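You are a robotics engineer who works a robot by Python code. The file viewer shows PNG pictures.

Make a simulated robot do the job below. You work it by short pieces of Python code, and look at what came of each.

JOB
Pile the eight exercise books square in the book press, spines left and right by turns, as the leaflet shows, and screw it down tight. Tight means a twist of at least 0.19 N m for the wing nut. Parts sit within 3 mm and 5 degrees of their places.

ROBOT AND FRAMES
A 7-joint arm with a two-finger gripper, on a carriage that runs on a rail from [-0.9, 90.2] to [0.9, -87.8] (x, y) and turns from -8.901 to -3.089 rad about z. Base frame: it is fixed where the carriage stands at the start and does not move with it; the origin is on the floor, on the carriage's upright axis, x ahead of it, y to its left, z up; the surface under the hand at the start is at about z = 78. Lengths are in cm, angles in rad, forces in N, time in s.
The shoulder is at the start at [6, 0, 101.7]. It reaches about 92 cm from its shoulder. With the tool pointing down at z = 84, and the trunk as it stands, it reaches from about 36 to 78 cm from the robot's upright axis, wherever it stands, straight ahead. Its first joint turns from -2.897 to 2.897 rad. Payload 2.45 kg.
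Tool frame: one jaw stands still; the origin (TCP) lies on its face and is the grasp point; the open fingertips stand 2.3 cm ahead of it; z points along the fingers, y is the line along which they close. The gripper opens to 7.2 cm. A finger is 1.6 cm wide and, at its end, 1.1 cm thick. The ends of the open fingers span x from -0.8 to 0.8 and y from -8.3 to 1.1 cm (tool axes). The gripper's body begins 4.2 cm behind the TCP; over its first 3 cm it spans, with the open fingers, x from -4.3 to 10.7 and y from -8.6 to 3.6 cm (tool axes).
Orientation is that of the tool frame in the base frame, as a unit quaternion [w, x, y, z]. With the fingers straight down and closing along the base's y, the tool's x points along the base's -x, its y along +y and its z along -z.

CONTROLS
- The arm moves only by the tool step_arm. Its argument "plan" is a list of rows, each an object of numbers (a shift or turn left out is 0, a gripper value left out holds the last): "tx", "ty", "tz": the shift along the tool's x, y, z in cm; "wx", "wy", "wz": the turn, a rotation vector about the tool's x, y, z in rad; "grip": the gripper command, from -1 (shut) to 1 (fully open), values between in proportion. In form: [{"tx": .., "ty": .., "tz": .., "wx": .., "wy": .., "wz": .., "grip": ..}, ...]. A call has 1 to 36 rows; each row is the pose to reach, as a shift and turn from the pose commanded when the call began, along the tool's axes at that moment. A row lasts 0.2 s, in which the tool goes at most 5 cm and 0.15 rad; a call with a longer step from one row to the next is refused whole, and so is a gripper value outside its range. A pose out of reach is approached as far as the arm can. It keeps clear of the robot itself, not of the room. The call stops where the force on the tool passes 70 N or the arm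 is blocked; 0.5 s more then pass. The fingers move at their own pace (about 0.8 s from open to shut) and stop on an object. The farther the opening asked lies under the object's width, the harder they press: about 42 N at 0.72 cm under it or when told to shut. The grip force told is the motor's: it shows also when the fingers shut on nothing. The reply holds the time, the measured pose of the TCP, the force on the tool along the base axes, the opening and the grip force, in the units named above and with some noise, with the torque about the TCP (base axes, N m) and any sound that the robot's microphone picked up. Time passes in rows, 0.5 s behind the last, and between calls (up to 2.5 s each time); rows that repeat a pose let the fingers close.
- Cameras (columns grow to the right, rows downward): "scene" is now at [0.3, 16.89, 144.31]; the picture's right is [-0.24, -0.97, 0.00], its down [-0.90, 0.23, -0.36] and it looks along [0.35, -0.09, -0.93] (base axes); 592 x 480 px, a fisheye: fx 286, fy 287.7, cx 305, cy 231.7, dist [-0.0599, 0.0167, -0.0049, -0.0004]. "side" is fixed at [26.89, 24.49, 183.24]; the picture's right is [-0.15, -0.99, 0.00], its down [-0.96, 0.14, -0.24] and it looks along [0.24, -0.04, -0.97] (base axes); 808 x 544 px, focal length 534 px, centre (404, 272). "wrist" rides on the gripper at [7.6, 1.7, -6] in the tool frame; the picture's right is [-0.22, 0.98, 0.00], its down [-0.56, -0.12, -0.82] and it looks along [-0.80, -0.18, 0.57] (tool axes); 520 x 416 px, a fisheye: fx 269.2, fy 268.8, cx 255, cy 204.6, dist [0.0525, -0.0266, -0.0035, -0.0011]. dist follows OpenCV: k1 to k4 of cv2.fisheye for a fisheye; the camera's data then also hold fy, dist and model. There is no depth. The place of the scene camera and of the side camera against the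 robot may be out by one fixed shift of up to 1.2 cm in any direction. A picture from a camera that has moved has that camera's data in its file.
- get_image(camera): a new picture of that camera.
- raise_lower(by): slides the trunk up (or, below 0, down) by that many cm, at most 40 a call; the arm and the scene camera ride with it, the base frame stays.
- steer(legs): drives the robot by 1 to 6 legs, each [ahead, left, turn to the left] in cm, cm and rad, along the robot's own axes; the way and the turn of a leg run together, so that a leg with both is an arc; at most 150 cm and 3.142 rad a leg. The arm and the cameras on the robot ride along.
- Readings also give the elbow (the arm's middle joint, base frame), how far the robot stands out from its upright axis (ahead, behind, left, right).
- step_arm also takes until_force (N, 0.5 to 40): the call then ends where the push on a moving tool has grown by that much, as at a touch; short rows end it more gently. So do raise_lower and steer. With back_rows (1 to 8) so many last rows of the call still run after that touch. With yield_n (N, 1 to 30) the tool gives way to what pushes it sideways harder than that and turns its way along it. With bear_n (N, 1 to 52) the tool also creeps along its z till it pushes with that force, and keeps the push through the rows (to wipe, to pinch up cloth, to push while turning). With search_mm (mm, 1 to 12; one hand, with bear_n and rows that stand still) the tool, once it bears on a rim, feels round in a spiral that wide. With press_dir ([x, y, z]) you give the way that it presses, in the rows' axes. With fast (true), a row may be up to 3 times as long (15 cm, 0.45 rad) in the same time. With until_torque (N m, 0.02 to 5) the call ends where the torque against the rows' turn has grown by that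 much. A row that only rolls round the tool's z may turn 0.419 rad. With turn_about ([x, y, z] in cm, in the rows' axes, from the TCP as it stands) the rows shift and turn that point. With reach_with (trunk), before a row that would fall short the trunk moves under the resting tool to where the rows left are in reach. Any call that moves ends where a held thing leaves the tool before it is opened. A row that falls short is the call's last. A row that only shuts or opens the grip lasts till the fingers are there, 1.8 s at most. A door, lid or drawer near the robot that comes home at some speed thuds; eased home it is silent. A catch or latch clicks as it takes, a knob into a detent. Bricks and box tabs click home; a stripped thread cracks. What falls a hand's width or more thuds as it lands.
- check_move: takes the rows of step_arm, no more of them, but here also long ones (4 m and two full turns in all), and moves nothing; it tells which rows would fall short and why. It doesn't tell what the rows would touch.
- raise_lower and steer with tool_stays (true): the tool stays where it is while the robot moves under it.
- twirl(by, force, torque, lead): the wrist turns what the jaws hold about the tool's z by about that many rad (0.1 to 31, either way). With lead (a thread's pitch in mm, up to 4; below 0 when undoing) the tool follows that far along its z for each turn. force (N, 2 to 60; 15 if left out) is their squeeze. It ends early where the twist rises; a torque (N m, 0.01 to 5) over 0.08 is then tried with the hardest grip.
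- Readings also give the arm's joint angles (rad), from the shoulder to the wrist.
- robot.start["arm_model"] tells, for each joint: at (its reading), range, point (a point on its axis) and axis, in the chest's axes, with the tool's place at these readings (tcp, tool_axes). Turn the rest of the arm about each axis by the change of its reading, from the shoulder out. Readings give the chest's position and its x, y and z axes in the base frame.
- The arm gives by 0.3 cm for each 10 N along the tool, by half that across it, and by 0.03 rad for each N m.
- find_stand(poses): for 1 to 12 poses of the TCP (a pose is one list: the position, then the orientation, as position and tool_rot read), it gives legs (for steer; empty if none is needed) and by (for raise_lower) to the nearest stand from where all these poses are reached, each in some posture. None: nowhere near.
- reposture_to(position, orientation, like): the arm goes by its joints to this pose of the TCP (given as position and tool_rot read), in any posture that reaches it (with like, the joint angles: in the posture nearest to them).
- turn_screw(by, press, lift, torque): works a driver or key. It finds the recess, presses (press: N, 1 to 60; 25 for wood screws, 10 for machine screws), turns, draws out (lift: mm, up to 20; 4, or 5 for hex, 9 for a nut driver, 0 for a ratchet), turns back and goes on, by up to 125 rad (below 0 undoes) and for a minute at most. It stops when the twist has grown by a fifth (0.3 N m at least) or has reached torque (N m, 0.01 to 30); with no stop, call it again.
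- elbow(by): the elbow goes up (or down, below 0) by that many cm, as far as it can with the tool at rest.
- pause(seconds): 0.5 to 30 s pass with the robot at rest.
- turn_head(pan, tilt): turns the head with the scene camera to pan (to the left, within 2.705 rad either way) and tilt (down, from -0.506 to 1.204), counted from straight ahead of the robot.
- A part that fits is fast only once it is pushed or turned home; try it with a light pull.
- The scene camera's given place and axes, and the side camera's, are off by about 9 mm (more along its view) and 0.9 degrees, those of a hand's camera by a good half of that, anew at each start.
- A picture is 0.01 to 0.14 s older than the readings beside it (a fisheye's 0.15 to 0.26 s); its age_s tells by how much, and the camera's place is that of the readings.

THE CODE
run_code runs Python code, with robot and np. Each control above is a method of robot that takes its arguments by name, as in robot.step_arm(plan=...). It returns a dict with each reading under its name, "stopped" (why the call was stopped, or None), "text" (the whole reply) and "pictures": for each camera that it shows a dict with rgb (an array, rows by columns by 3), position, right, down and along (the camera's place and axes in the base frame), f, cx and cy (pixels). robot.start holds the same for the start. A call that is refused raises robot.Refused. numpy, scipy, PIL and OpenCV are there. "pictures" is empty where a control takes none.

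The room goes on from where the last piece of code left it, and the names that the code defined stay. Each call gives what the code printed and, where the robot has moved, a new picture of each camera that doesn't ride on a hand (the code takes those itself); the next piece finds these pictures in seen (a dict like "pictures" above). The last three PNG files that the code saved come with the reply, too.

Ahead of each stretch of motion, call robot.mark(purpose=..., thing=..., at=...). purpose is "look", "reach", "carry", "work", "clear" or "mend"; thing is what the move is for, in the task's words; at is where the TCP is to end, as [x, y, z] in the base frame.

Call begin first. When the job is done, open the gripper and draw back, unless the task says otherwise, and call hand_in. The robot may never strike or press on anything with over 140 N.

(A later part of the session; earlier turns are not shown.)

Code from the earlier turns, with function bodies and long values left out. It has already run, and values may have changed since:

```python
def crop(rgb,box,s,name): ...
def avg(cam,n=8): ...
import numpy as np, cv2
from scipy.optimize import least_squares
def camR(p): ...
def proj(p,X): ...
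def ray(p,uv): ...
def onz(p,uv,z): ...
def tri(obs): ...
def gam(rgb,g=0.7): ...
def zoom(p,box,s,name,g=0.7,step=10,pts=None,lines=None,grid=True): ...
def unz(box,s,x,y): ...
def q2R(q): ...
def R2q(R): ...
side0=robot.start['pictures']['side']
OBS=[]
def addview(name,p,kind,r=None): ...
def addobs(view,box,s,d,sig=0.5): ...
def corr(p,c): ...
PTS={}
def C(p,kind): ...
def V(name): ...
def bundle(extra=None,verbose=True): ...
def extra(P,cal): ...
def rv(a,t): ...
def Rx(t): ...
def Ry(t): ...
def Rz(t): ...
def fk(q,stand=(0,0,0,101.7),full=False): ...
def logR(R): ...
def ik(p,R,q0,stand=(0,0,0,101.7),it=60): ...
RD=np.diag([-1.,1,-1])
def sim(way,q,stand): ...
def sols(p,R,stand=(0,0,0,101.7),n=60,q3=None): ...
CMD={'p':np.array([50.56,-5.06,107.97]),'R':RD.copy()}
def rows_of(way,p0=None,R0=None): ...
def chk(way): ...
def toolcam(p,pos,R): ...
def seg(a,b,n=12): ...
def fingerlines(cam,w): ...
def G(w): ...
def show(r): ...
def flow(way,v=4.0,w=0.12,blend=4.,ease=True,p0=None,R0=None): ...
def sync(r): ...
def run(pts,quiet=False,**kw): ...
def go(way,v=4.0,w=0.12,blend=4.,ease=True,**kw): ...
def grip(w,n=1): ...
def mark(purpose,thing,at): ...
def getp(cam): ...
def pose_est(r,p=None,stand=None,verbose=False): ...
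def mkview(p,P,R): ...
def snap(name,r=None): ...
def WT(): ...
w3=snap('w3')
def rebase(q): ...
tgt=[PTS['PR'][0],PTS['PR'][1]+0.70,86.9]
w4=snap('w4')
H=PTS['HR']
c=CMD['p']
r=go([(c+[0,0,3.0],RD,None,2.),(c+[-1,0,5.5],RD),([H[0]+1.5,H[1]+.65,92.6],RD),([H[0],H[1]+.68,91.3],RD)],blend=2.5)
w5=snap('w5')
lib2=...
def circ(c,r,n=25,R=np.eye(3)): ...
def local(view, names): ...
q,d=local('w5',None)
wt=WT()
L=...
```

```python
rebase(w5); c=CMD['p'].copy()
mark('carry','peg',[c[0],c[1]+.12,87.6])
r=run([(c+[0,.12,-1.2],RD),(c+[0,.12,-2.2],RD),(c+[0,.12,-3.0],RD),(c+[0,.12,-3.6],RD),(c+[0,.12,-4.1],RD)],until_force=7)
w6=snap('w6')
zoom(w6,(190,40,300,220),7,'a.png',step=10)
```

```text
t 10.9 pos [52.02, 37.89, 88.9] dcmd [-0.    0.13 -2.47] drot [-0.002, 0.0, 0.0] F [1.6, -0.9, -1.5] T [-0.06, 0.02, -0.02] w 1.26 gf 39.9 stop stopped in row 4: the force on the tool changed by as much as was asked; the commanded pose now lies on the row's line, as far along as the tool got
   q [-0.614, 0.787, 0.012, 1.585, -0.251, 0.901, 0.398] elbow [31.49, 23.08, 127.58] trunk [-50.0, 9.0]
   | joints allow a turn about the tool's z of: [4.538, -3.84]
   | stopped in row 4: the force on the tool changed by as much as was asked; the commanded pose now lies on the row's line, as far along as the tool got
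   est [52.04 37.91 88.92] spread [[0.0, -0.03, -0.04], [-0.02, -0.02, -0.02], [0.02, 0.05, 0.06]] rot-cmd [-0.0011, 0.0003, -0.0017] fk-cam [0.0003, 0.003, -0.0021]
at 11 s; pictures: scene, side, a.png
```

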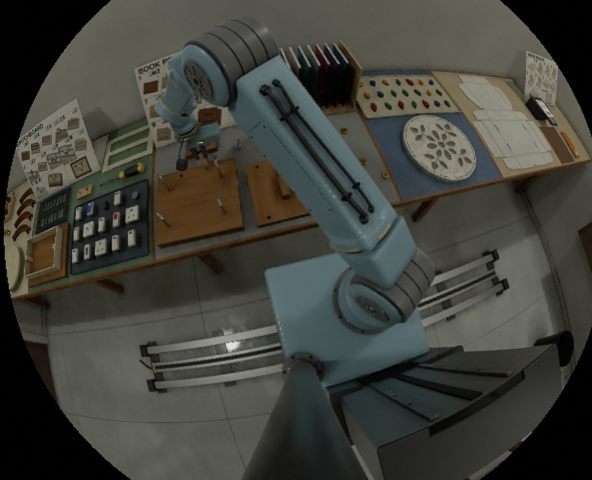

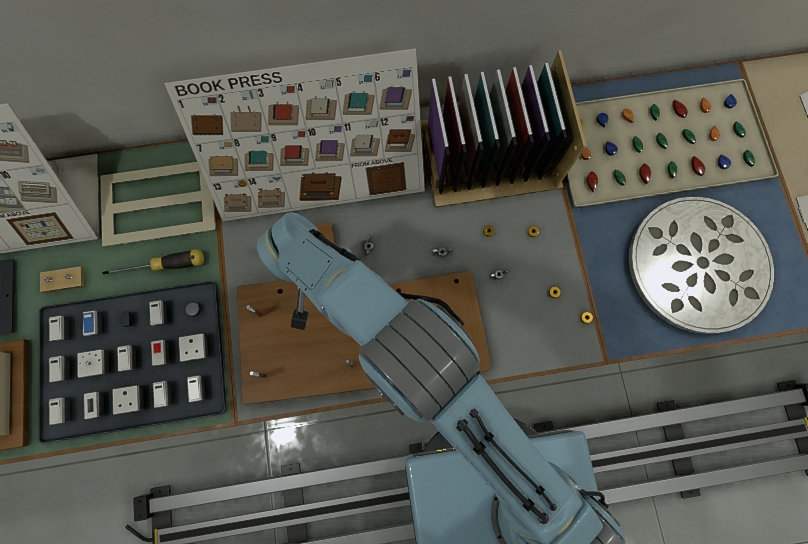

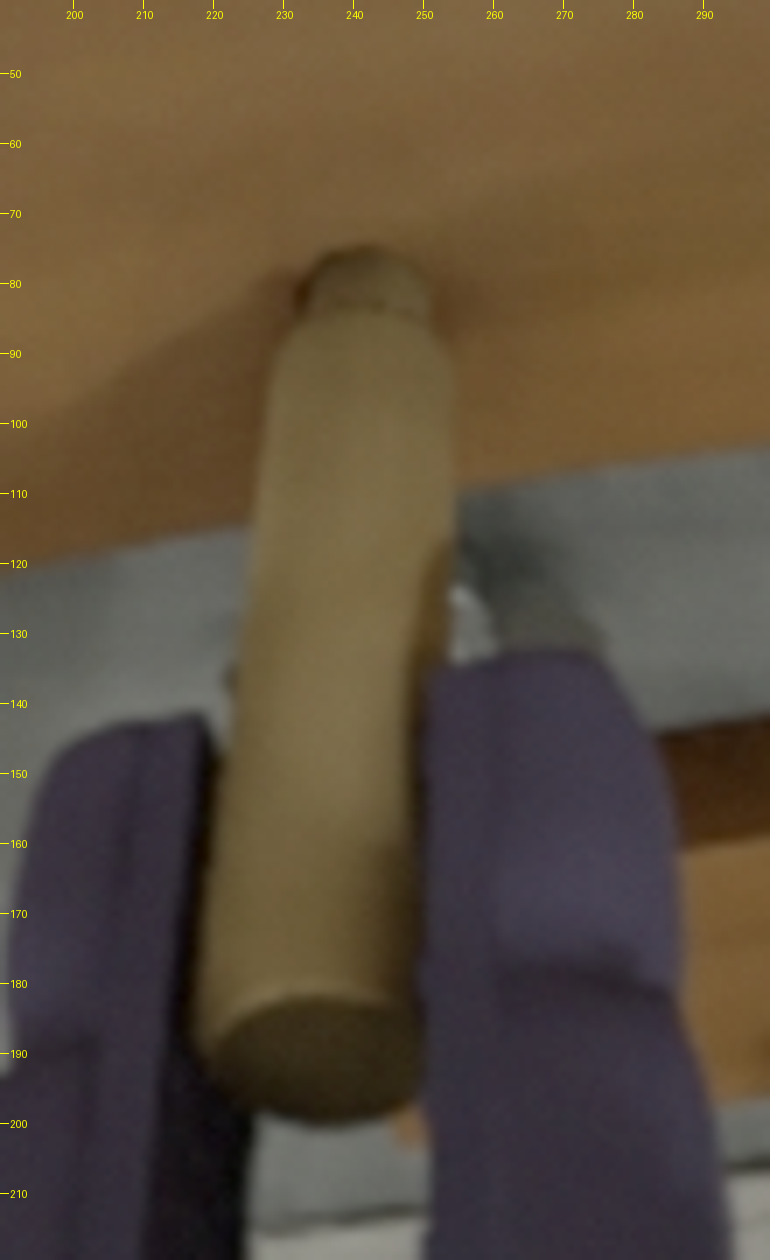

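```python
mark('work','peg',[52.0,37.85,87.6])
r=robot.step_arm(plan=[dict(tz=0)]*4,bear_n=25,search_mm=2); show(r); sync(r)
w7=snap('w7')
zoom(w7,(190,40,300,220),7,'a.png',step=10)
```

```text
t 15.2 pos [52.15, 37.94, 87.63] dcmd [ 0.13  0.05 -1.27] drot [-0.014, -0.0, -0.004] F [-1.8, -2.3, 2.5] T [-0.15, 0.15, -0.02] w 1.26 gf 39.2 stop stopped in row 4: it sank and bears again, or is held from two sides; the commanded pose is now the measured one
   q [-0.627, 0.81, 0.0, 1.581, -0.253, 0.885, 0.414] elbow [31.88, 23.8, 126.74] trunk [-50.0, 9.0]
   | mean force: [0.35, -1.48, 8.75]
   | joints allow a turn about the tool's z of: [4.363, -4.014]
   | the tool went since the first touch: [0.03, 0.06, -0.56]
   | heard: snap
   | stopped in row 4: it sank and bears again, or is held from two sides; the commanded pose is now the measured one
   est [52.05 38.   87.66] spread [[0.03, -0.02, 0.01], [0.1, -0.06, -0.03], [-0.13, 0.08, 0.01]] rot-cmd [0.0007, 0.0001, -0.0002] fk-cam [-0.002, -0.0015, -0.001]
at 15 s; pictures: scene, side, a.png
```

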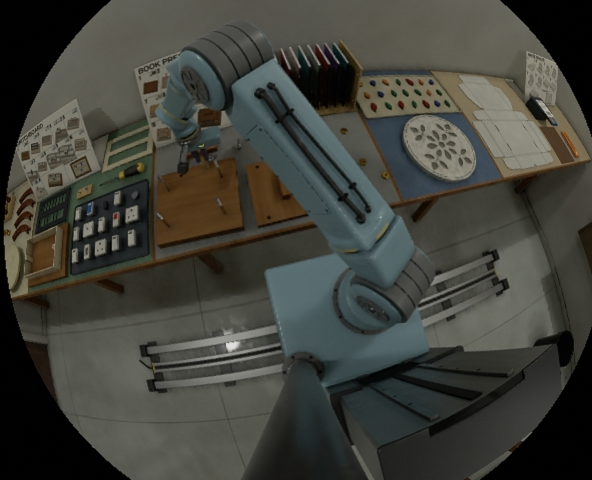

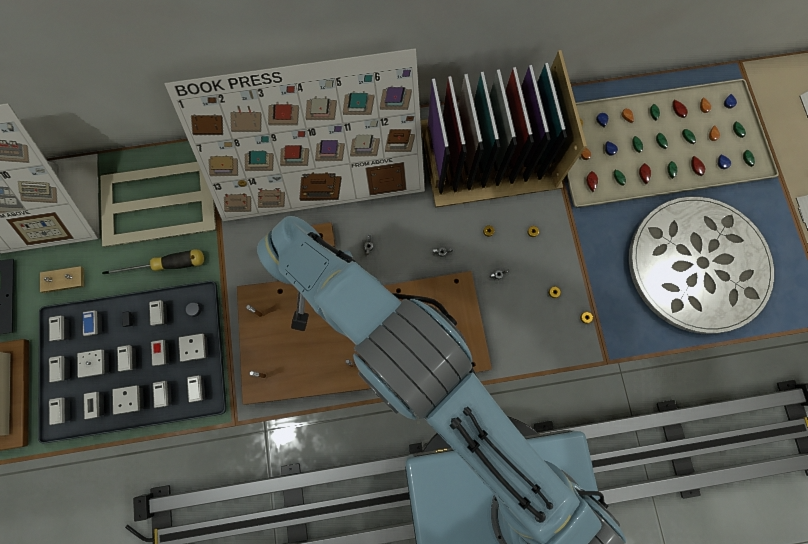

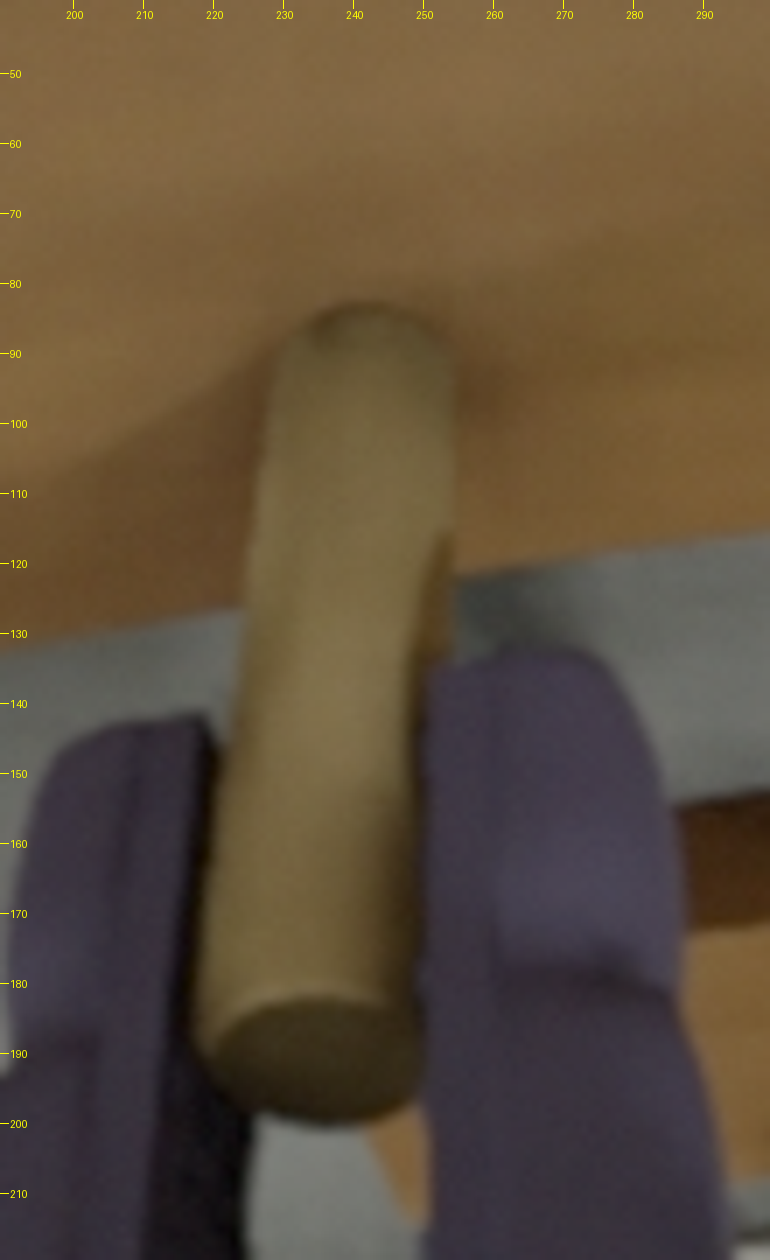

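```python
c=CMD['p'].copy()
mark('work','peg',c+[0,0,.2])
r=robot.step_arm(plan=[dict(tz=-.1),dict(tz=-.2),dict(tz=-.3),dict(tz=-.4)],until_force=4.5); show(r); sync(r)
w8=snap('w8')
zoom(w8,(100,0,480,260),3,'a.png',step=20,pts=proj(V('w8'),[PTS[k] for k in('HR','HL','rtBR','rtBL','bBR','bBL','N1','N2','PL')]))
```

```text
t 16.5 pos [52.13, 37.94, 87.64] dcmd [-0.02  0.    0.01] drot [0.002, -0.004, 0.0] F [0.3, -0.5, -0.7] T [-0.09, 0.03, -0.03] w 1.26 gf 39.7 stop stopped in row 4: the force on the tool changed by as much as was asked; the commanded pose now lies on the row's line, as far along as the tool got
   q [-0.628, 0.808, 0.0, 1.587, -0.251, 0.874, 0.417] elbow [32.12, 23.5, 126.85] trunk [-50.0, 9.0]
   | joints allow a turn about the tool's z of: [4.363, -4.014]
   | stopped in row 4: the force on the tool changed by as much as was asked; the commanded pose now lies on the row's line, as far along as the tool got
   est [52.05 37.97 87.66] spread [[-0.03, 0.02, -0.03], [0.08, -0.03, -0.02], [-0.05, 0.01, 0.06]] rot-cmd [0.0001, -0.002, 0.0015] fk-cam [-0.0003, 0.0008, -0.0003]
at 16 s; pictures: scene, side, a.png
```

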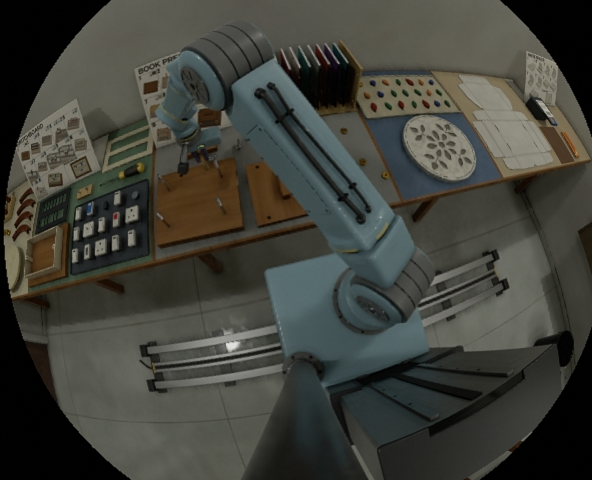

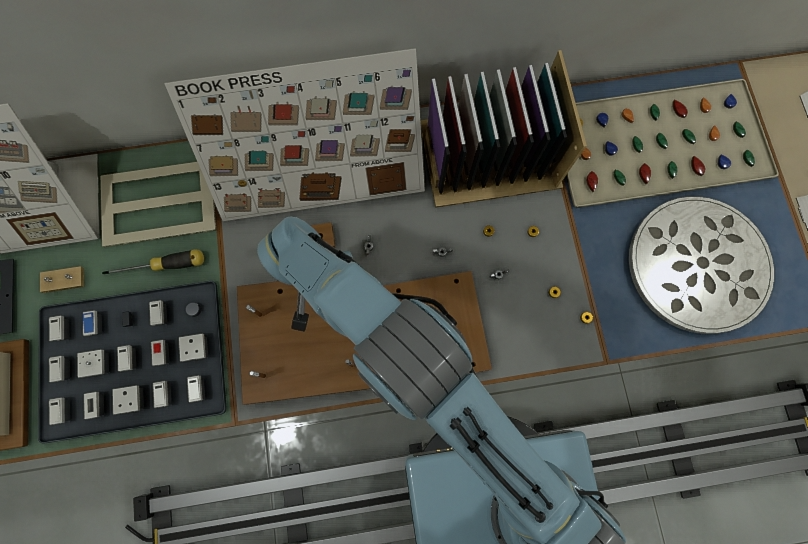

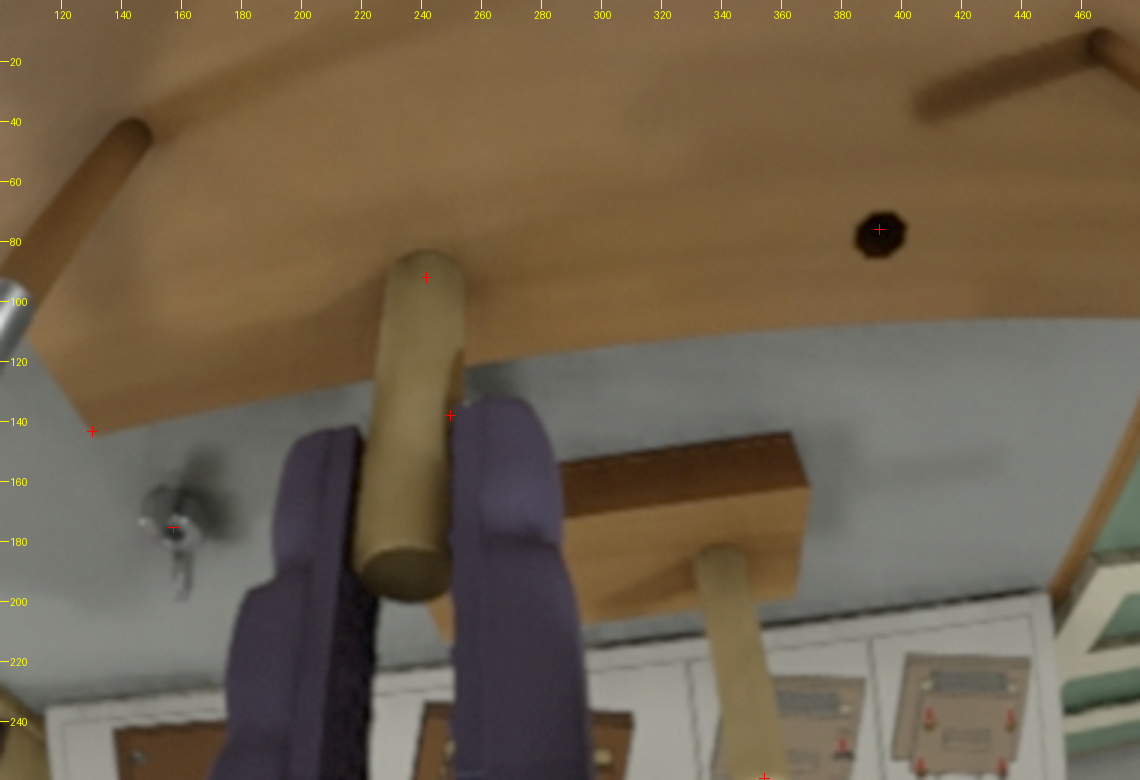

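```python
CMD['p']=w8['P'].copy(); CMD['R']=w8['R'].copy(); c=CMD['p'].copy()
mark('clear','peg',c+[0,.3,3.5])
pts=[(c,CMD['R'],G(2.6))]
tgt=np.array([62.47,43.57,86.9])
pts+=flow([(c+[0,.3,1.0],RD,G(2.6),2),(c+[0,.3,3.8],RD),([60,43,91.5],RD),([62.47,43.85,89.6],RD)],blend=2.5)
r=run(pts)
w9=snap('w9')
q=V('w9'); zoom(w9,(130,0,450,260),4,'a.png',step=20,pts=proj(q,[PTS['PL']]),lines=[proj(q,circ(PTS['PL'],.635))])
```

```text
t 18.6 pos [62.53, 43.67, 89.7] dcmd [ 0.06 -0.18  0.1 ] drot [0.002, 0.002, -0.002] F [0.3, -0.3, -0.2] T [-0.02, 0.02, 0.02] w 2.62 gf 0.1 stop None
   q [-0.602, 1.079, -0.007, 0.911, -0.375, 1.363, 0.211] elbow [36.9, 26.31, 117.82] trunk [-50.0, 9.0]
   | joints allow a turn about the tool's z of: [4.014, -3.491]
   est [62.61 43.71 89.68] spread [[0.04, -0.03, -0.04], [-0.08, -0.04, 0.02], [0.04, 0.07, 0.02]] rot-cmd [0.0019, 0.0028, -0.0011] fk-cam [-0.0006, 0.0017, -0.0013]
at 19 s; pictures: scene, side, a.png
```

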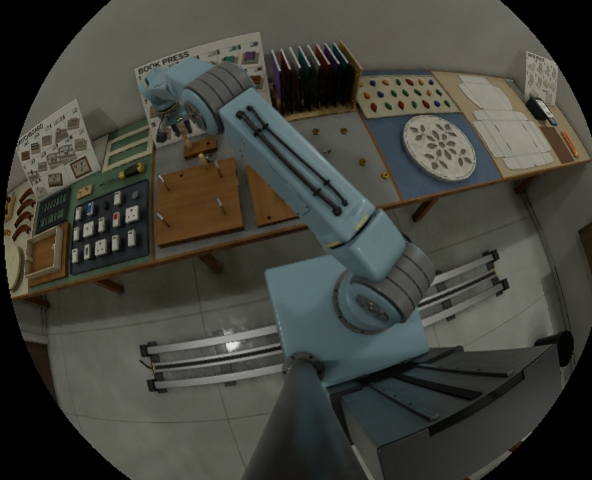

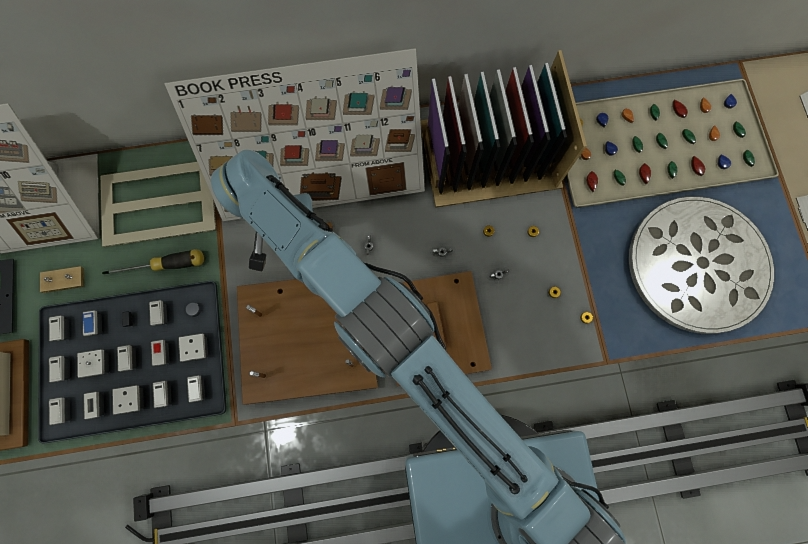

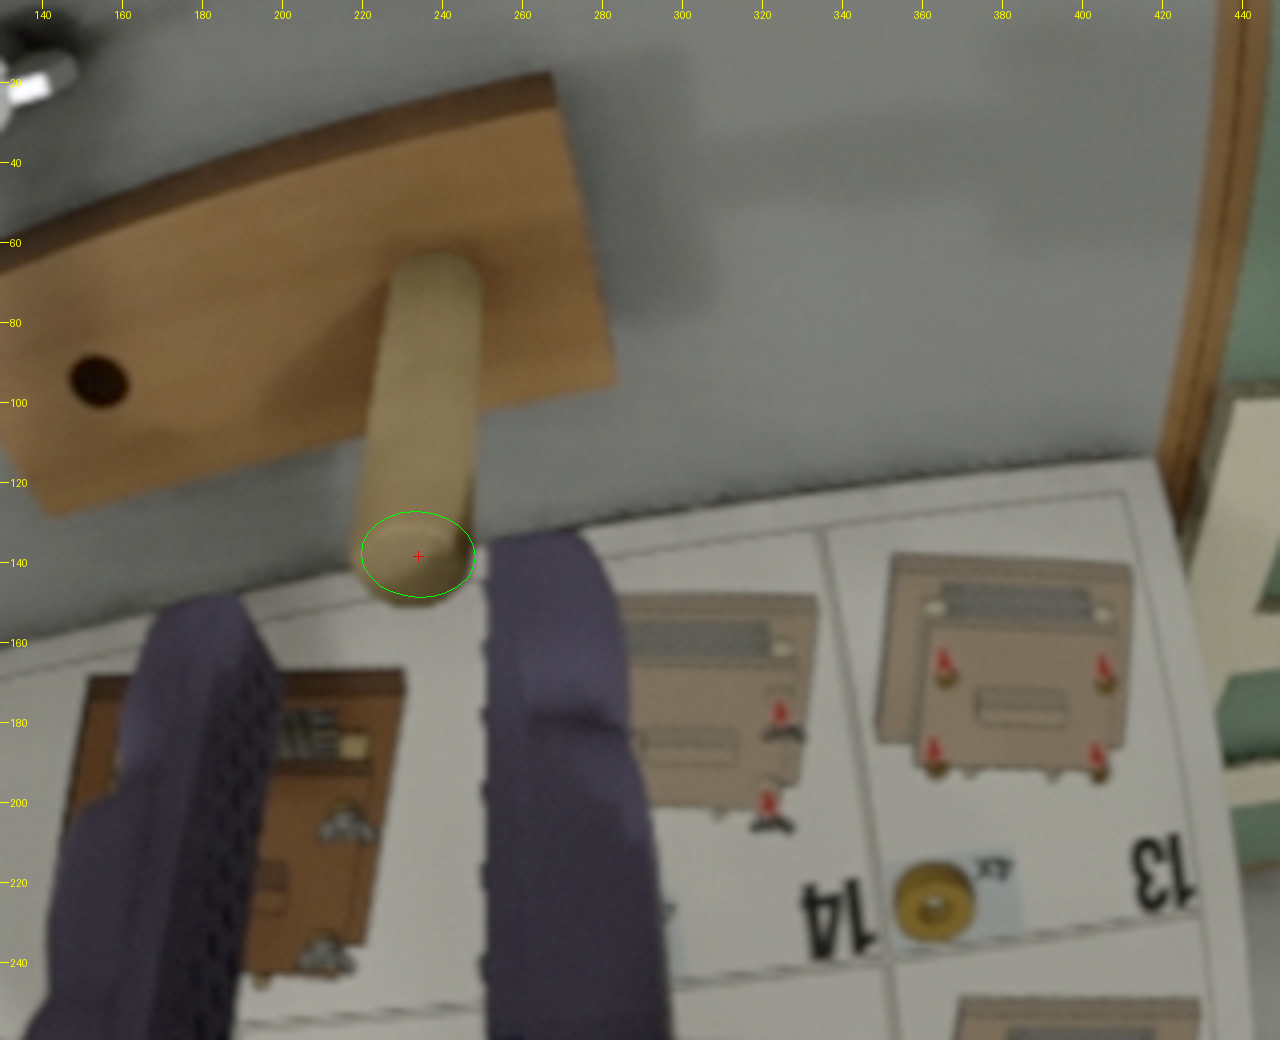

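```python
X=onz(q,unz((130,0),4,411,563),86.5); print(X, onz(V('w3'),unz((130,0),4.5,473,629),86.5))
CMD['p']=w9['P'].copy(); CMD['R']=w9['R'].copy()
tgt=np.array([X[0]+.02,X[1]+.76,86.87])
mark('reach','peg',tgt)
r=run(flow([(tgt,RD)],v=2.5,blend=2)+[(tgt,RD,G(0.3))])
H=PTS['HL']; c=CMD['p']
mark('carry','peg',[H[0],H[1]+.75,87.7])
r=go([(c+[0,0,3.0],RD,None,2.),(c+[-1,0,5.3],RD),([H[0]+1.5,H[1]+.7,92.2],RD),([H[0],H[1]+.75,90.4],RD)],blend=2.5)
w10=snap('w10')
q=V('w10')
L=[proj(wt,circ([0.0,-.75,z],r_)) for z,r_ in((0.3,.635),(7.0,.635),(8.3,.48))]+[proj(wt,seg([0,-.75,0],[0,-.75,9.7]))]+[proj(q,circ(PTS['HL'],.52))]
zoom(w10,(190,40,300,220),7,'a.png',step=10,lines=L)
zoom(w10,(0,0,520,260),3,'b.png',step=20,pts=proj(q,[PTS[k] for k in('HR','HL','rtBR','rtBL','bBR','bBL','N1','N2')]))
```

```text
[62.53 42.68 86.5 ] [62.42 36.97 86.5 ]
t 20.3 pos [62.44, 43.45, 86.82] dcmd [-0.11  0.01 -0.05] drot [0.0, -0.006, -0.002] F [0.3, -0.8, -0.4] T [-0.03, 0.01, 0.01] w 1.24 gf 40.8 stop None
   q [-0.602, 1.1, -0.005, 0.956, -0.353, 1.272, 0.248] elbow [36.89, 26.41, 116.72] trunk [-50.0, 9.0]
   | joints allow a turn about the tool's z of: [3.491, -3.491]
t 22.1 pos [52.12, 46.31, 90.24] dcmd [-0.01  0.01 -0.16] drot [0.0, -0.006, -0.002] F [0.6, -0.3, -0.3] T [0.04, 0.01, 0.0] w 1.24 gf 40.3 stop None
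   q [-0.737, 0.88, -0.005, 1.332, -0.293, 1.084, 0.443] elbow [30.95, 27.35, 124.57] trunk [-50.0, 9.0]
   | joints allow a turn about the tool's z of: [4.189, -3.84]
   est [52.09 46.34 90.18] spread [[-0.03, 0.05, -0.04], [0.03, -0.03, 0.06], [0.0, -0.03, -0.03]] rot-cmd [-0.0009, -0.0061, -0.0022] fk-cam [0.0001, 0.0011, 0.0013]
at 22 s; pictures: scene, side, a.png, b.png
```

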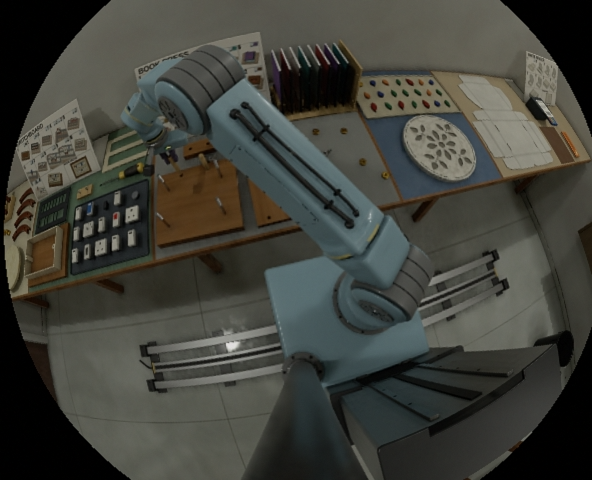

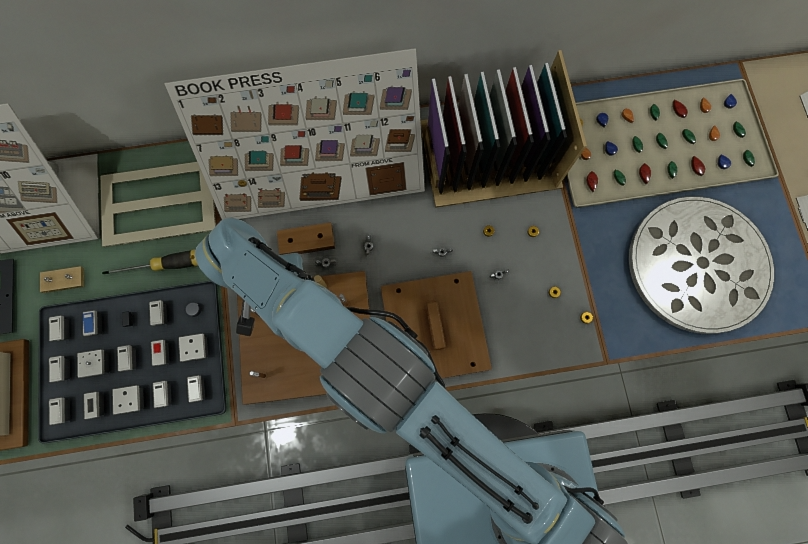

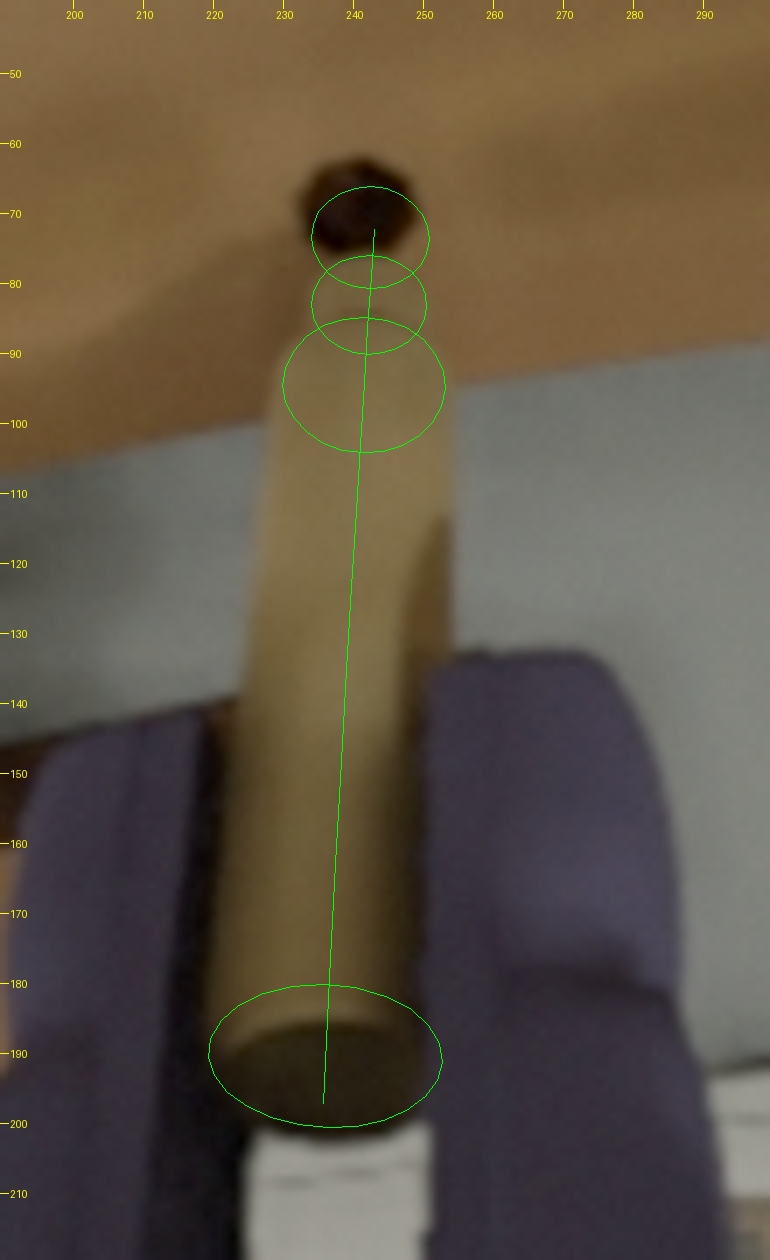

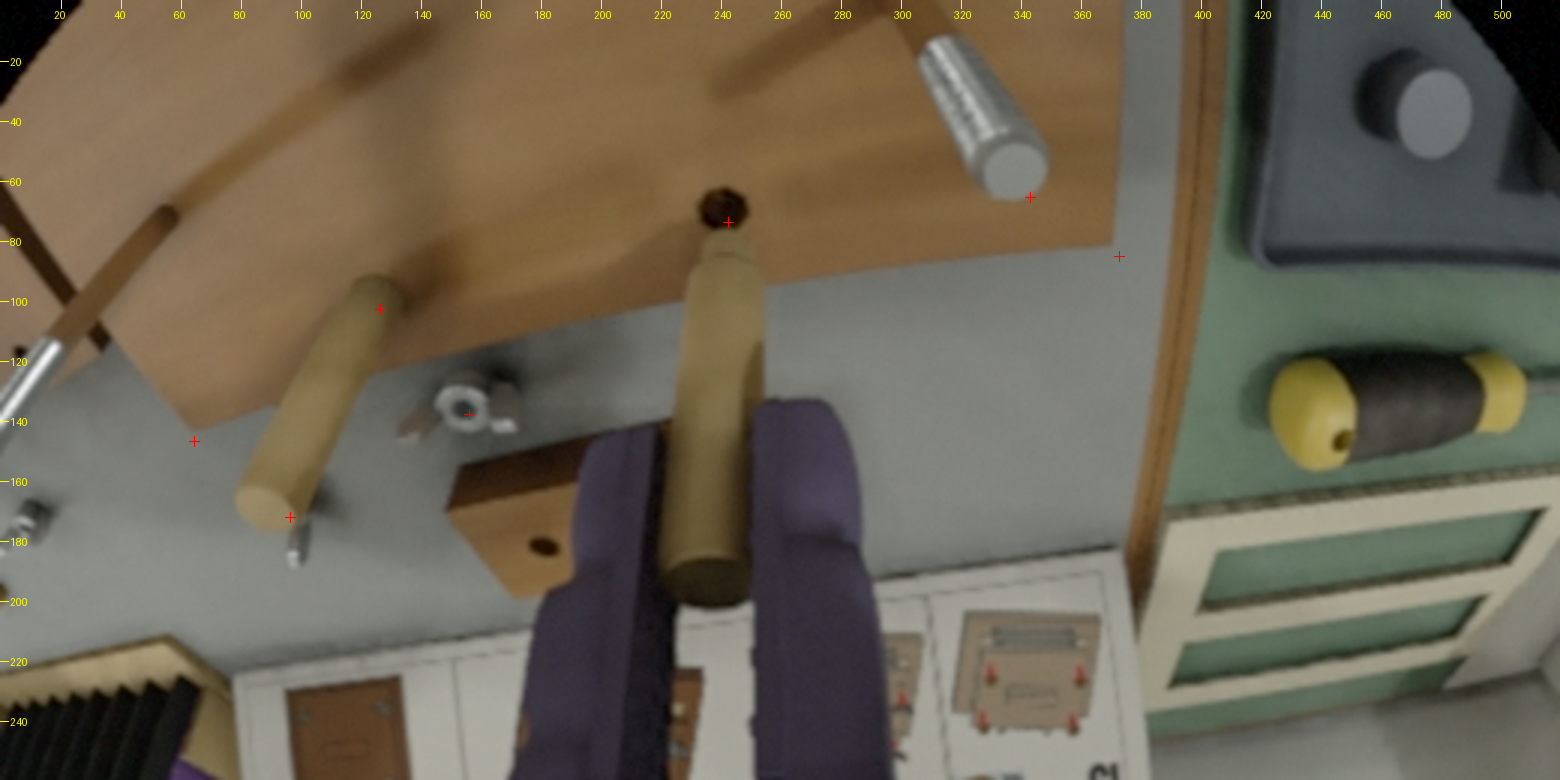

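```python
sd=seen['side']
def gray(p): return cv2.cvtColor(p['rgb'],cv2.COLOR_RGB2GRAY).astype(np.float32)
def shift(a,b,box):
    A=gray(a)[box[1]:box[3],box[0]:box[2]]; B=gray(b)[box[1]:box[3],box[0]:box[2]]
    M=np.eye(2,3,dtype=np.float32)
    cc,M=cv2.findTransformECC(A,B,M,cv2.MOTION_TRANSLATION,(3,100,1e-6),None,1); return round(cc,3),M[:,2]
print('FL corner',shift(side0,sd,(236,394,256,409)),'rod FL',shift(side0,sd,(245,365,272,383)),'front edge',shift(side0,sd,(270,392,310,406)),'BR corner',shift(side0,sd,(352,266,372,280)),'washer',shift(side0,sd,(545,282,565,302)),'N2',shift(side0,sd,(358,232,378,256)))
zoom(sd,(225,210,405,415),6,'a.png',pts=proj(V('side0'),[PTS[k] for k in('bFL','bBR','rtFL','rbFL','N1','N2')]))
```

```text
Traceback (most recent call last):
  File "code24", line 8, in <module>
    print('FL corner',shift(side0,sd,(236,394,256,409)),'rod FL',shift(side0,sd,(245,365,272,383)),'front edge',shift(side0,sd,(270,392,310,406)),'BR corner',shift(side0,sd,(352,266,372,280)),'washer',shift(side0,sd,(545,282,565,302)),'N2',shift(side0,sd,(358,232,378,256)))
                                                                                                                                                              ~~~~~^^^^^^^^^^^^^^^^^^^^^^^^^^^^
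  File "code24", line 7, in shift
    cc,M=cv2.findTransformECC(A,B,M,cv2.MOTION_TRANSLATION,(3,100,1e-6),None,1); return round(cc,3),M[:,2]
         ~~~~~~~~~~~~~~~~~~~~^^^^^^^^^^^^^^^^^^^^^^^^^^^^^^^^^^^^^^^^^^^^^^^^^^
cv2.error: OpenCV(4.12.0) /io/opencv/modules/video/src/ecc.cpp:589: error: (-7:Iterations do not converge) The algorithm stopped before its convergence. The correlation is going to be minimized. Images may be uncorrelated or non-overlapped in function 'findTransformECC'
at 22 s; pictures: none, as the robot has not moved
```

```python
def shift(a,b,box,m=4,u=10):
    A=gray(a)[box[1]:box[3],box[0]:box[2]]; B=gray(b)[box[1]-m:box[3]+m,box[0]-m:box[2]+m]
    A=cv2.resize(A,None,fx=u,fy=u,interpolation=cv2.INTER_CUBIC); B=cv2.resize(B,None,fx=u,fy=u,interpolation=cv2.INTER_CUBIC)
    c=cv2.matchTemplate(B,A,cv2.TM_CCOEFF_NORMED); _,mx,_,loc=cv2.minMaxLoc(c); return round(mx,3),np.array(loc)/u-m
for n,b in dict(FL=(236,394,256,409),rodFL=(245,365,272,383),BR=(352,266,372,280),washer=(545,282,565,302),N2=(358,232,378,256),block=(274,220,338,250)).items(): print(n,shift(side0,sd,b))
zoom(sd,(225,210,405,415),6,'a.png',pts=proj(V('side0'),[PTS[k] for k in('bFL','bBR','rtFL','rbFL','N1','N2')]))
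```

```text
FL (0.967, array([0., 0.]))
rodFL (0.993, array([0., 0.]))
BR (0.59, array([-4., -4.]))
washer (0.985, array([0., 0.]))
N2 (0.842, array([0., 0.]))
block (0.53, array([-4. ,  0.6]))
at 22 s; pictures: a.png
```

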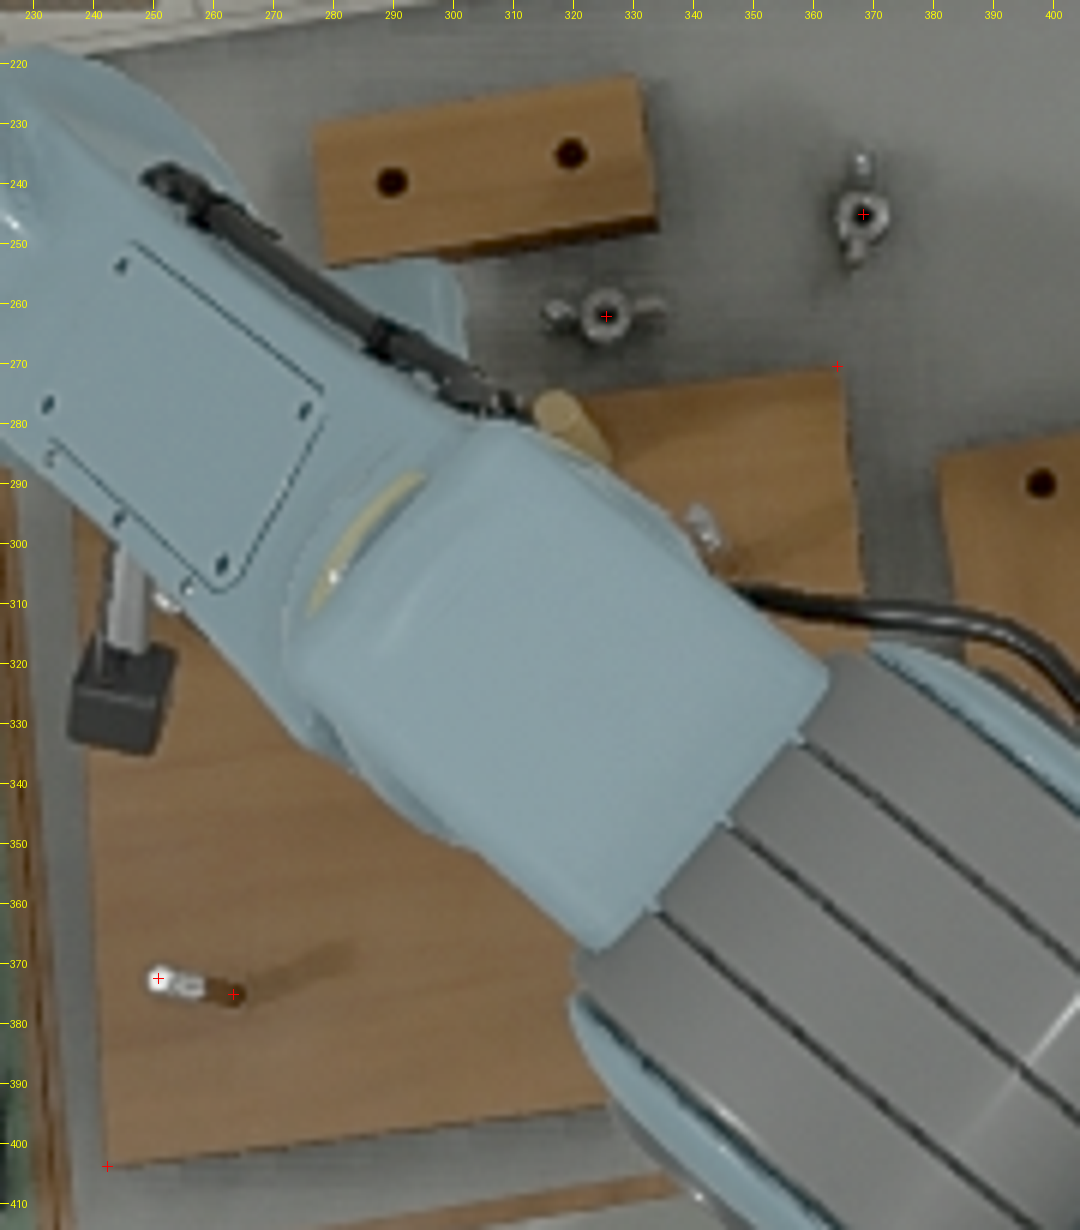

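```python
rr=robot.get_image(camera='wrist'); p=rr['pictures']['wrist']; print(rr['text'],p['age_s'],p['position'],w10['position'],w10['age_s'])
print(shift(w10,p,(225,55,255,75),m=8), shift(w10,p,(320,40,355,72),m=8))
w10b=snap('w10b'); q=V('w10b')
zoom(w10b,(0,0,520,260),3,'b.png',step=20,pts=proj(q,[PTS[k] for k in('HR','HL','rtBR','rtBL','bBR','bBL','N1','N2')]))
```

```text
taken 0.217 [44.46 48.03 96.1 ] [44.46 48.06 96.13] 0.217
(0.999, array([0., 0.])) (0.999, array([0., 0.]))
   est [52.09 46.34 90.18] spread [[-0.03, 0.05, -0.04], [0.03, -0.03, 0.06], [0.0, -0.03, -0.03]] rot-cmd [-0.0009, -0.0061, -0.0022] fk-cam [0.0001, 0.0011, 0.0013]
at 22 s; pictures: b.png
```

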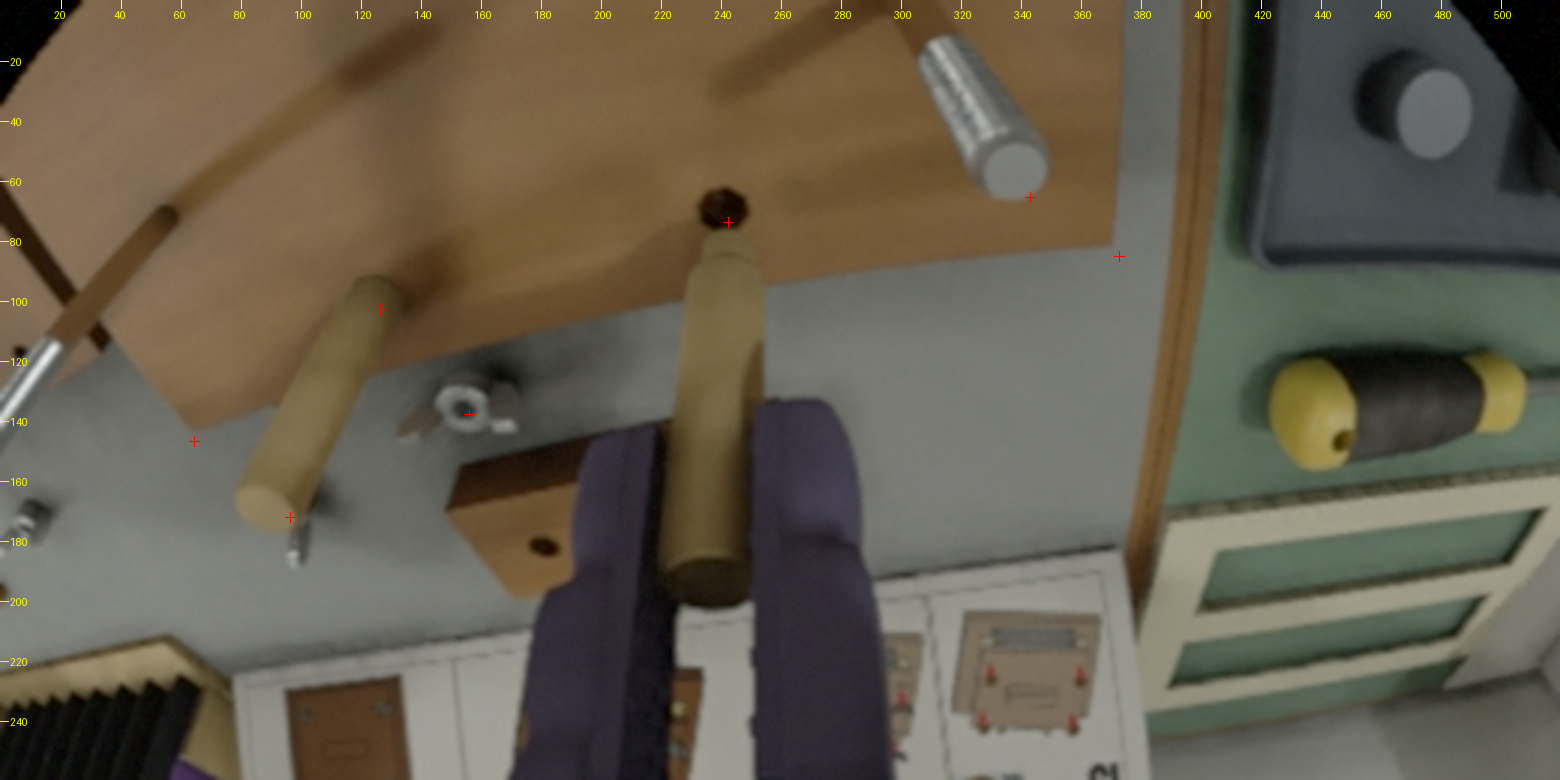

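```python
mark('work','peg',[52.1,46.33,87.6])
r=robot.step_arm(plan=[dict(tz=0)]*4,bear_n=25,search_mm=2); show(r); sync(r)
w11=snap('w11')
if 'snap' in r['text']:
    r=robot.step_arm(plan=[dict(tz=-.1),dict(tz=-.2),dict(tz=-.3),dict(tz=-.4)],until_force=4.5); show(r); CMD['p']=np.array(r['position'])
    w12=snap('w12')
q=V('w11')
zoom(w11,(0,0,520,260),3,'b.png',step=20,pts=proj(q,[PTS[k] for k in('HR','HL','rtBR','rtBL','bBR','bBL','N1','N2')]))
```

```text
t 32.9 pos [52.22, 46.43, 87.65] dcmd [ 0.09  0.13 -2.75] drot [-0.018, 0.004, -0.006] F [-2.4, -2.2, 3.5] T [-0.09, 0.14, -0.02] w 1.24 gf 40.6 stop stopped in row 4: it sank and bears again, or is held from two sides; the commanded pose is now the measured one
   q [-0.74, 0.929, -0.012, 1.316, -0.29, 1.068, 0.452] elbow [31.63, 28.27, 122.91] trunk [-50.0, 9.0]
   | mean force: [-0.27, -1.02, 7.23]
   | joints allow a turn about the tool's z of: [4.189, -3.84]
   | the tool went since the first touch: [0.09, 0.08, -0.57]
   | heard: snap
   | stopped in row 4: it sank and bears again, or is held from two sides; the commanded pose is now the measured one
   est [52.26 46.41 87.59] spread [[0.04, -0.04, -0.05], [-0.04, 0.02, 0.06], [0.0, 0.02, -0.02]] rot-cmd [-0.0007, 0.0005, 0.0015] fk-cam [-0.0012, -0.0002, -0.0012]
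t 34.4 pos [52.22, 46.44, 87.65] dcmd [0.   0.01 0.  ] drot [-0.002, 0.0, 0.0] F [-1.5, -1.1, -0.9] T [-0.02, 0.01, -0.01] w 1.24 gf 40.6 stop stopped in row 4: the force on the tool changed by as much as was asked; the commanded pose now lies on the row's line, as far along as the tool got
   q [-0.742, 0.929, -0.012, 1.316, -0.29, 1.068, 0.454] elbow [31.67, 28.17, 123.05] trunk [-50.0, 9.0]
   | joints allow a turn about the tool's z of: [4.189, -3.84]
   | stopped in row 4: the force on the tool changed by as much as was asked; the commanded pose now lies on the row's line, as far along as the tool got
   est [52.24 46.45 87.59] spread [[-0.01, 0.01, -0.05], [-0.02, -0.01, 0.06], [0.03, -0.01, -0.02]] rot-cmd [-0.0015, 0.0003, 0.0017] fk-cam [0.0, -0.0, -0.0014]
at 34 s; pictures: scene, side, b.png
```

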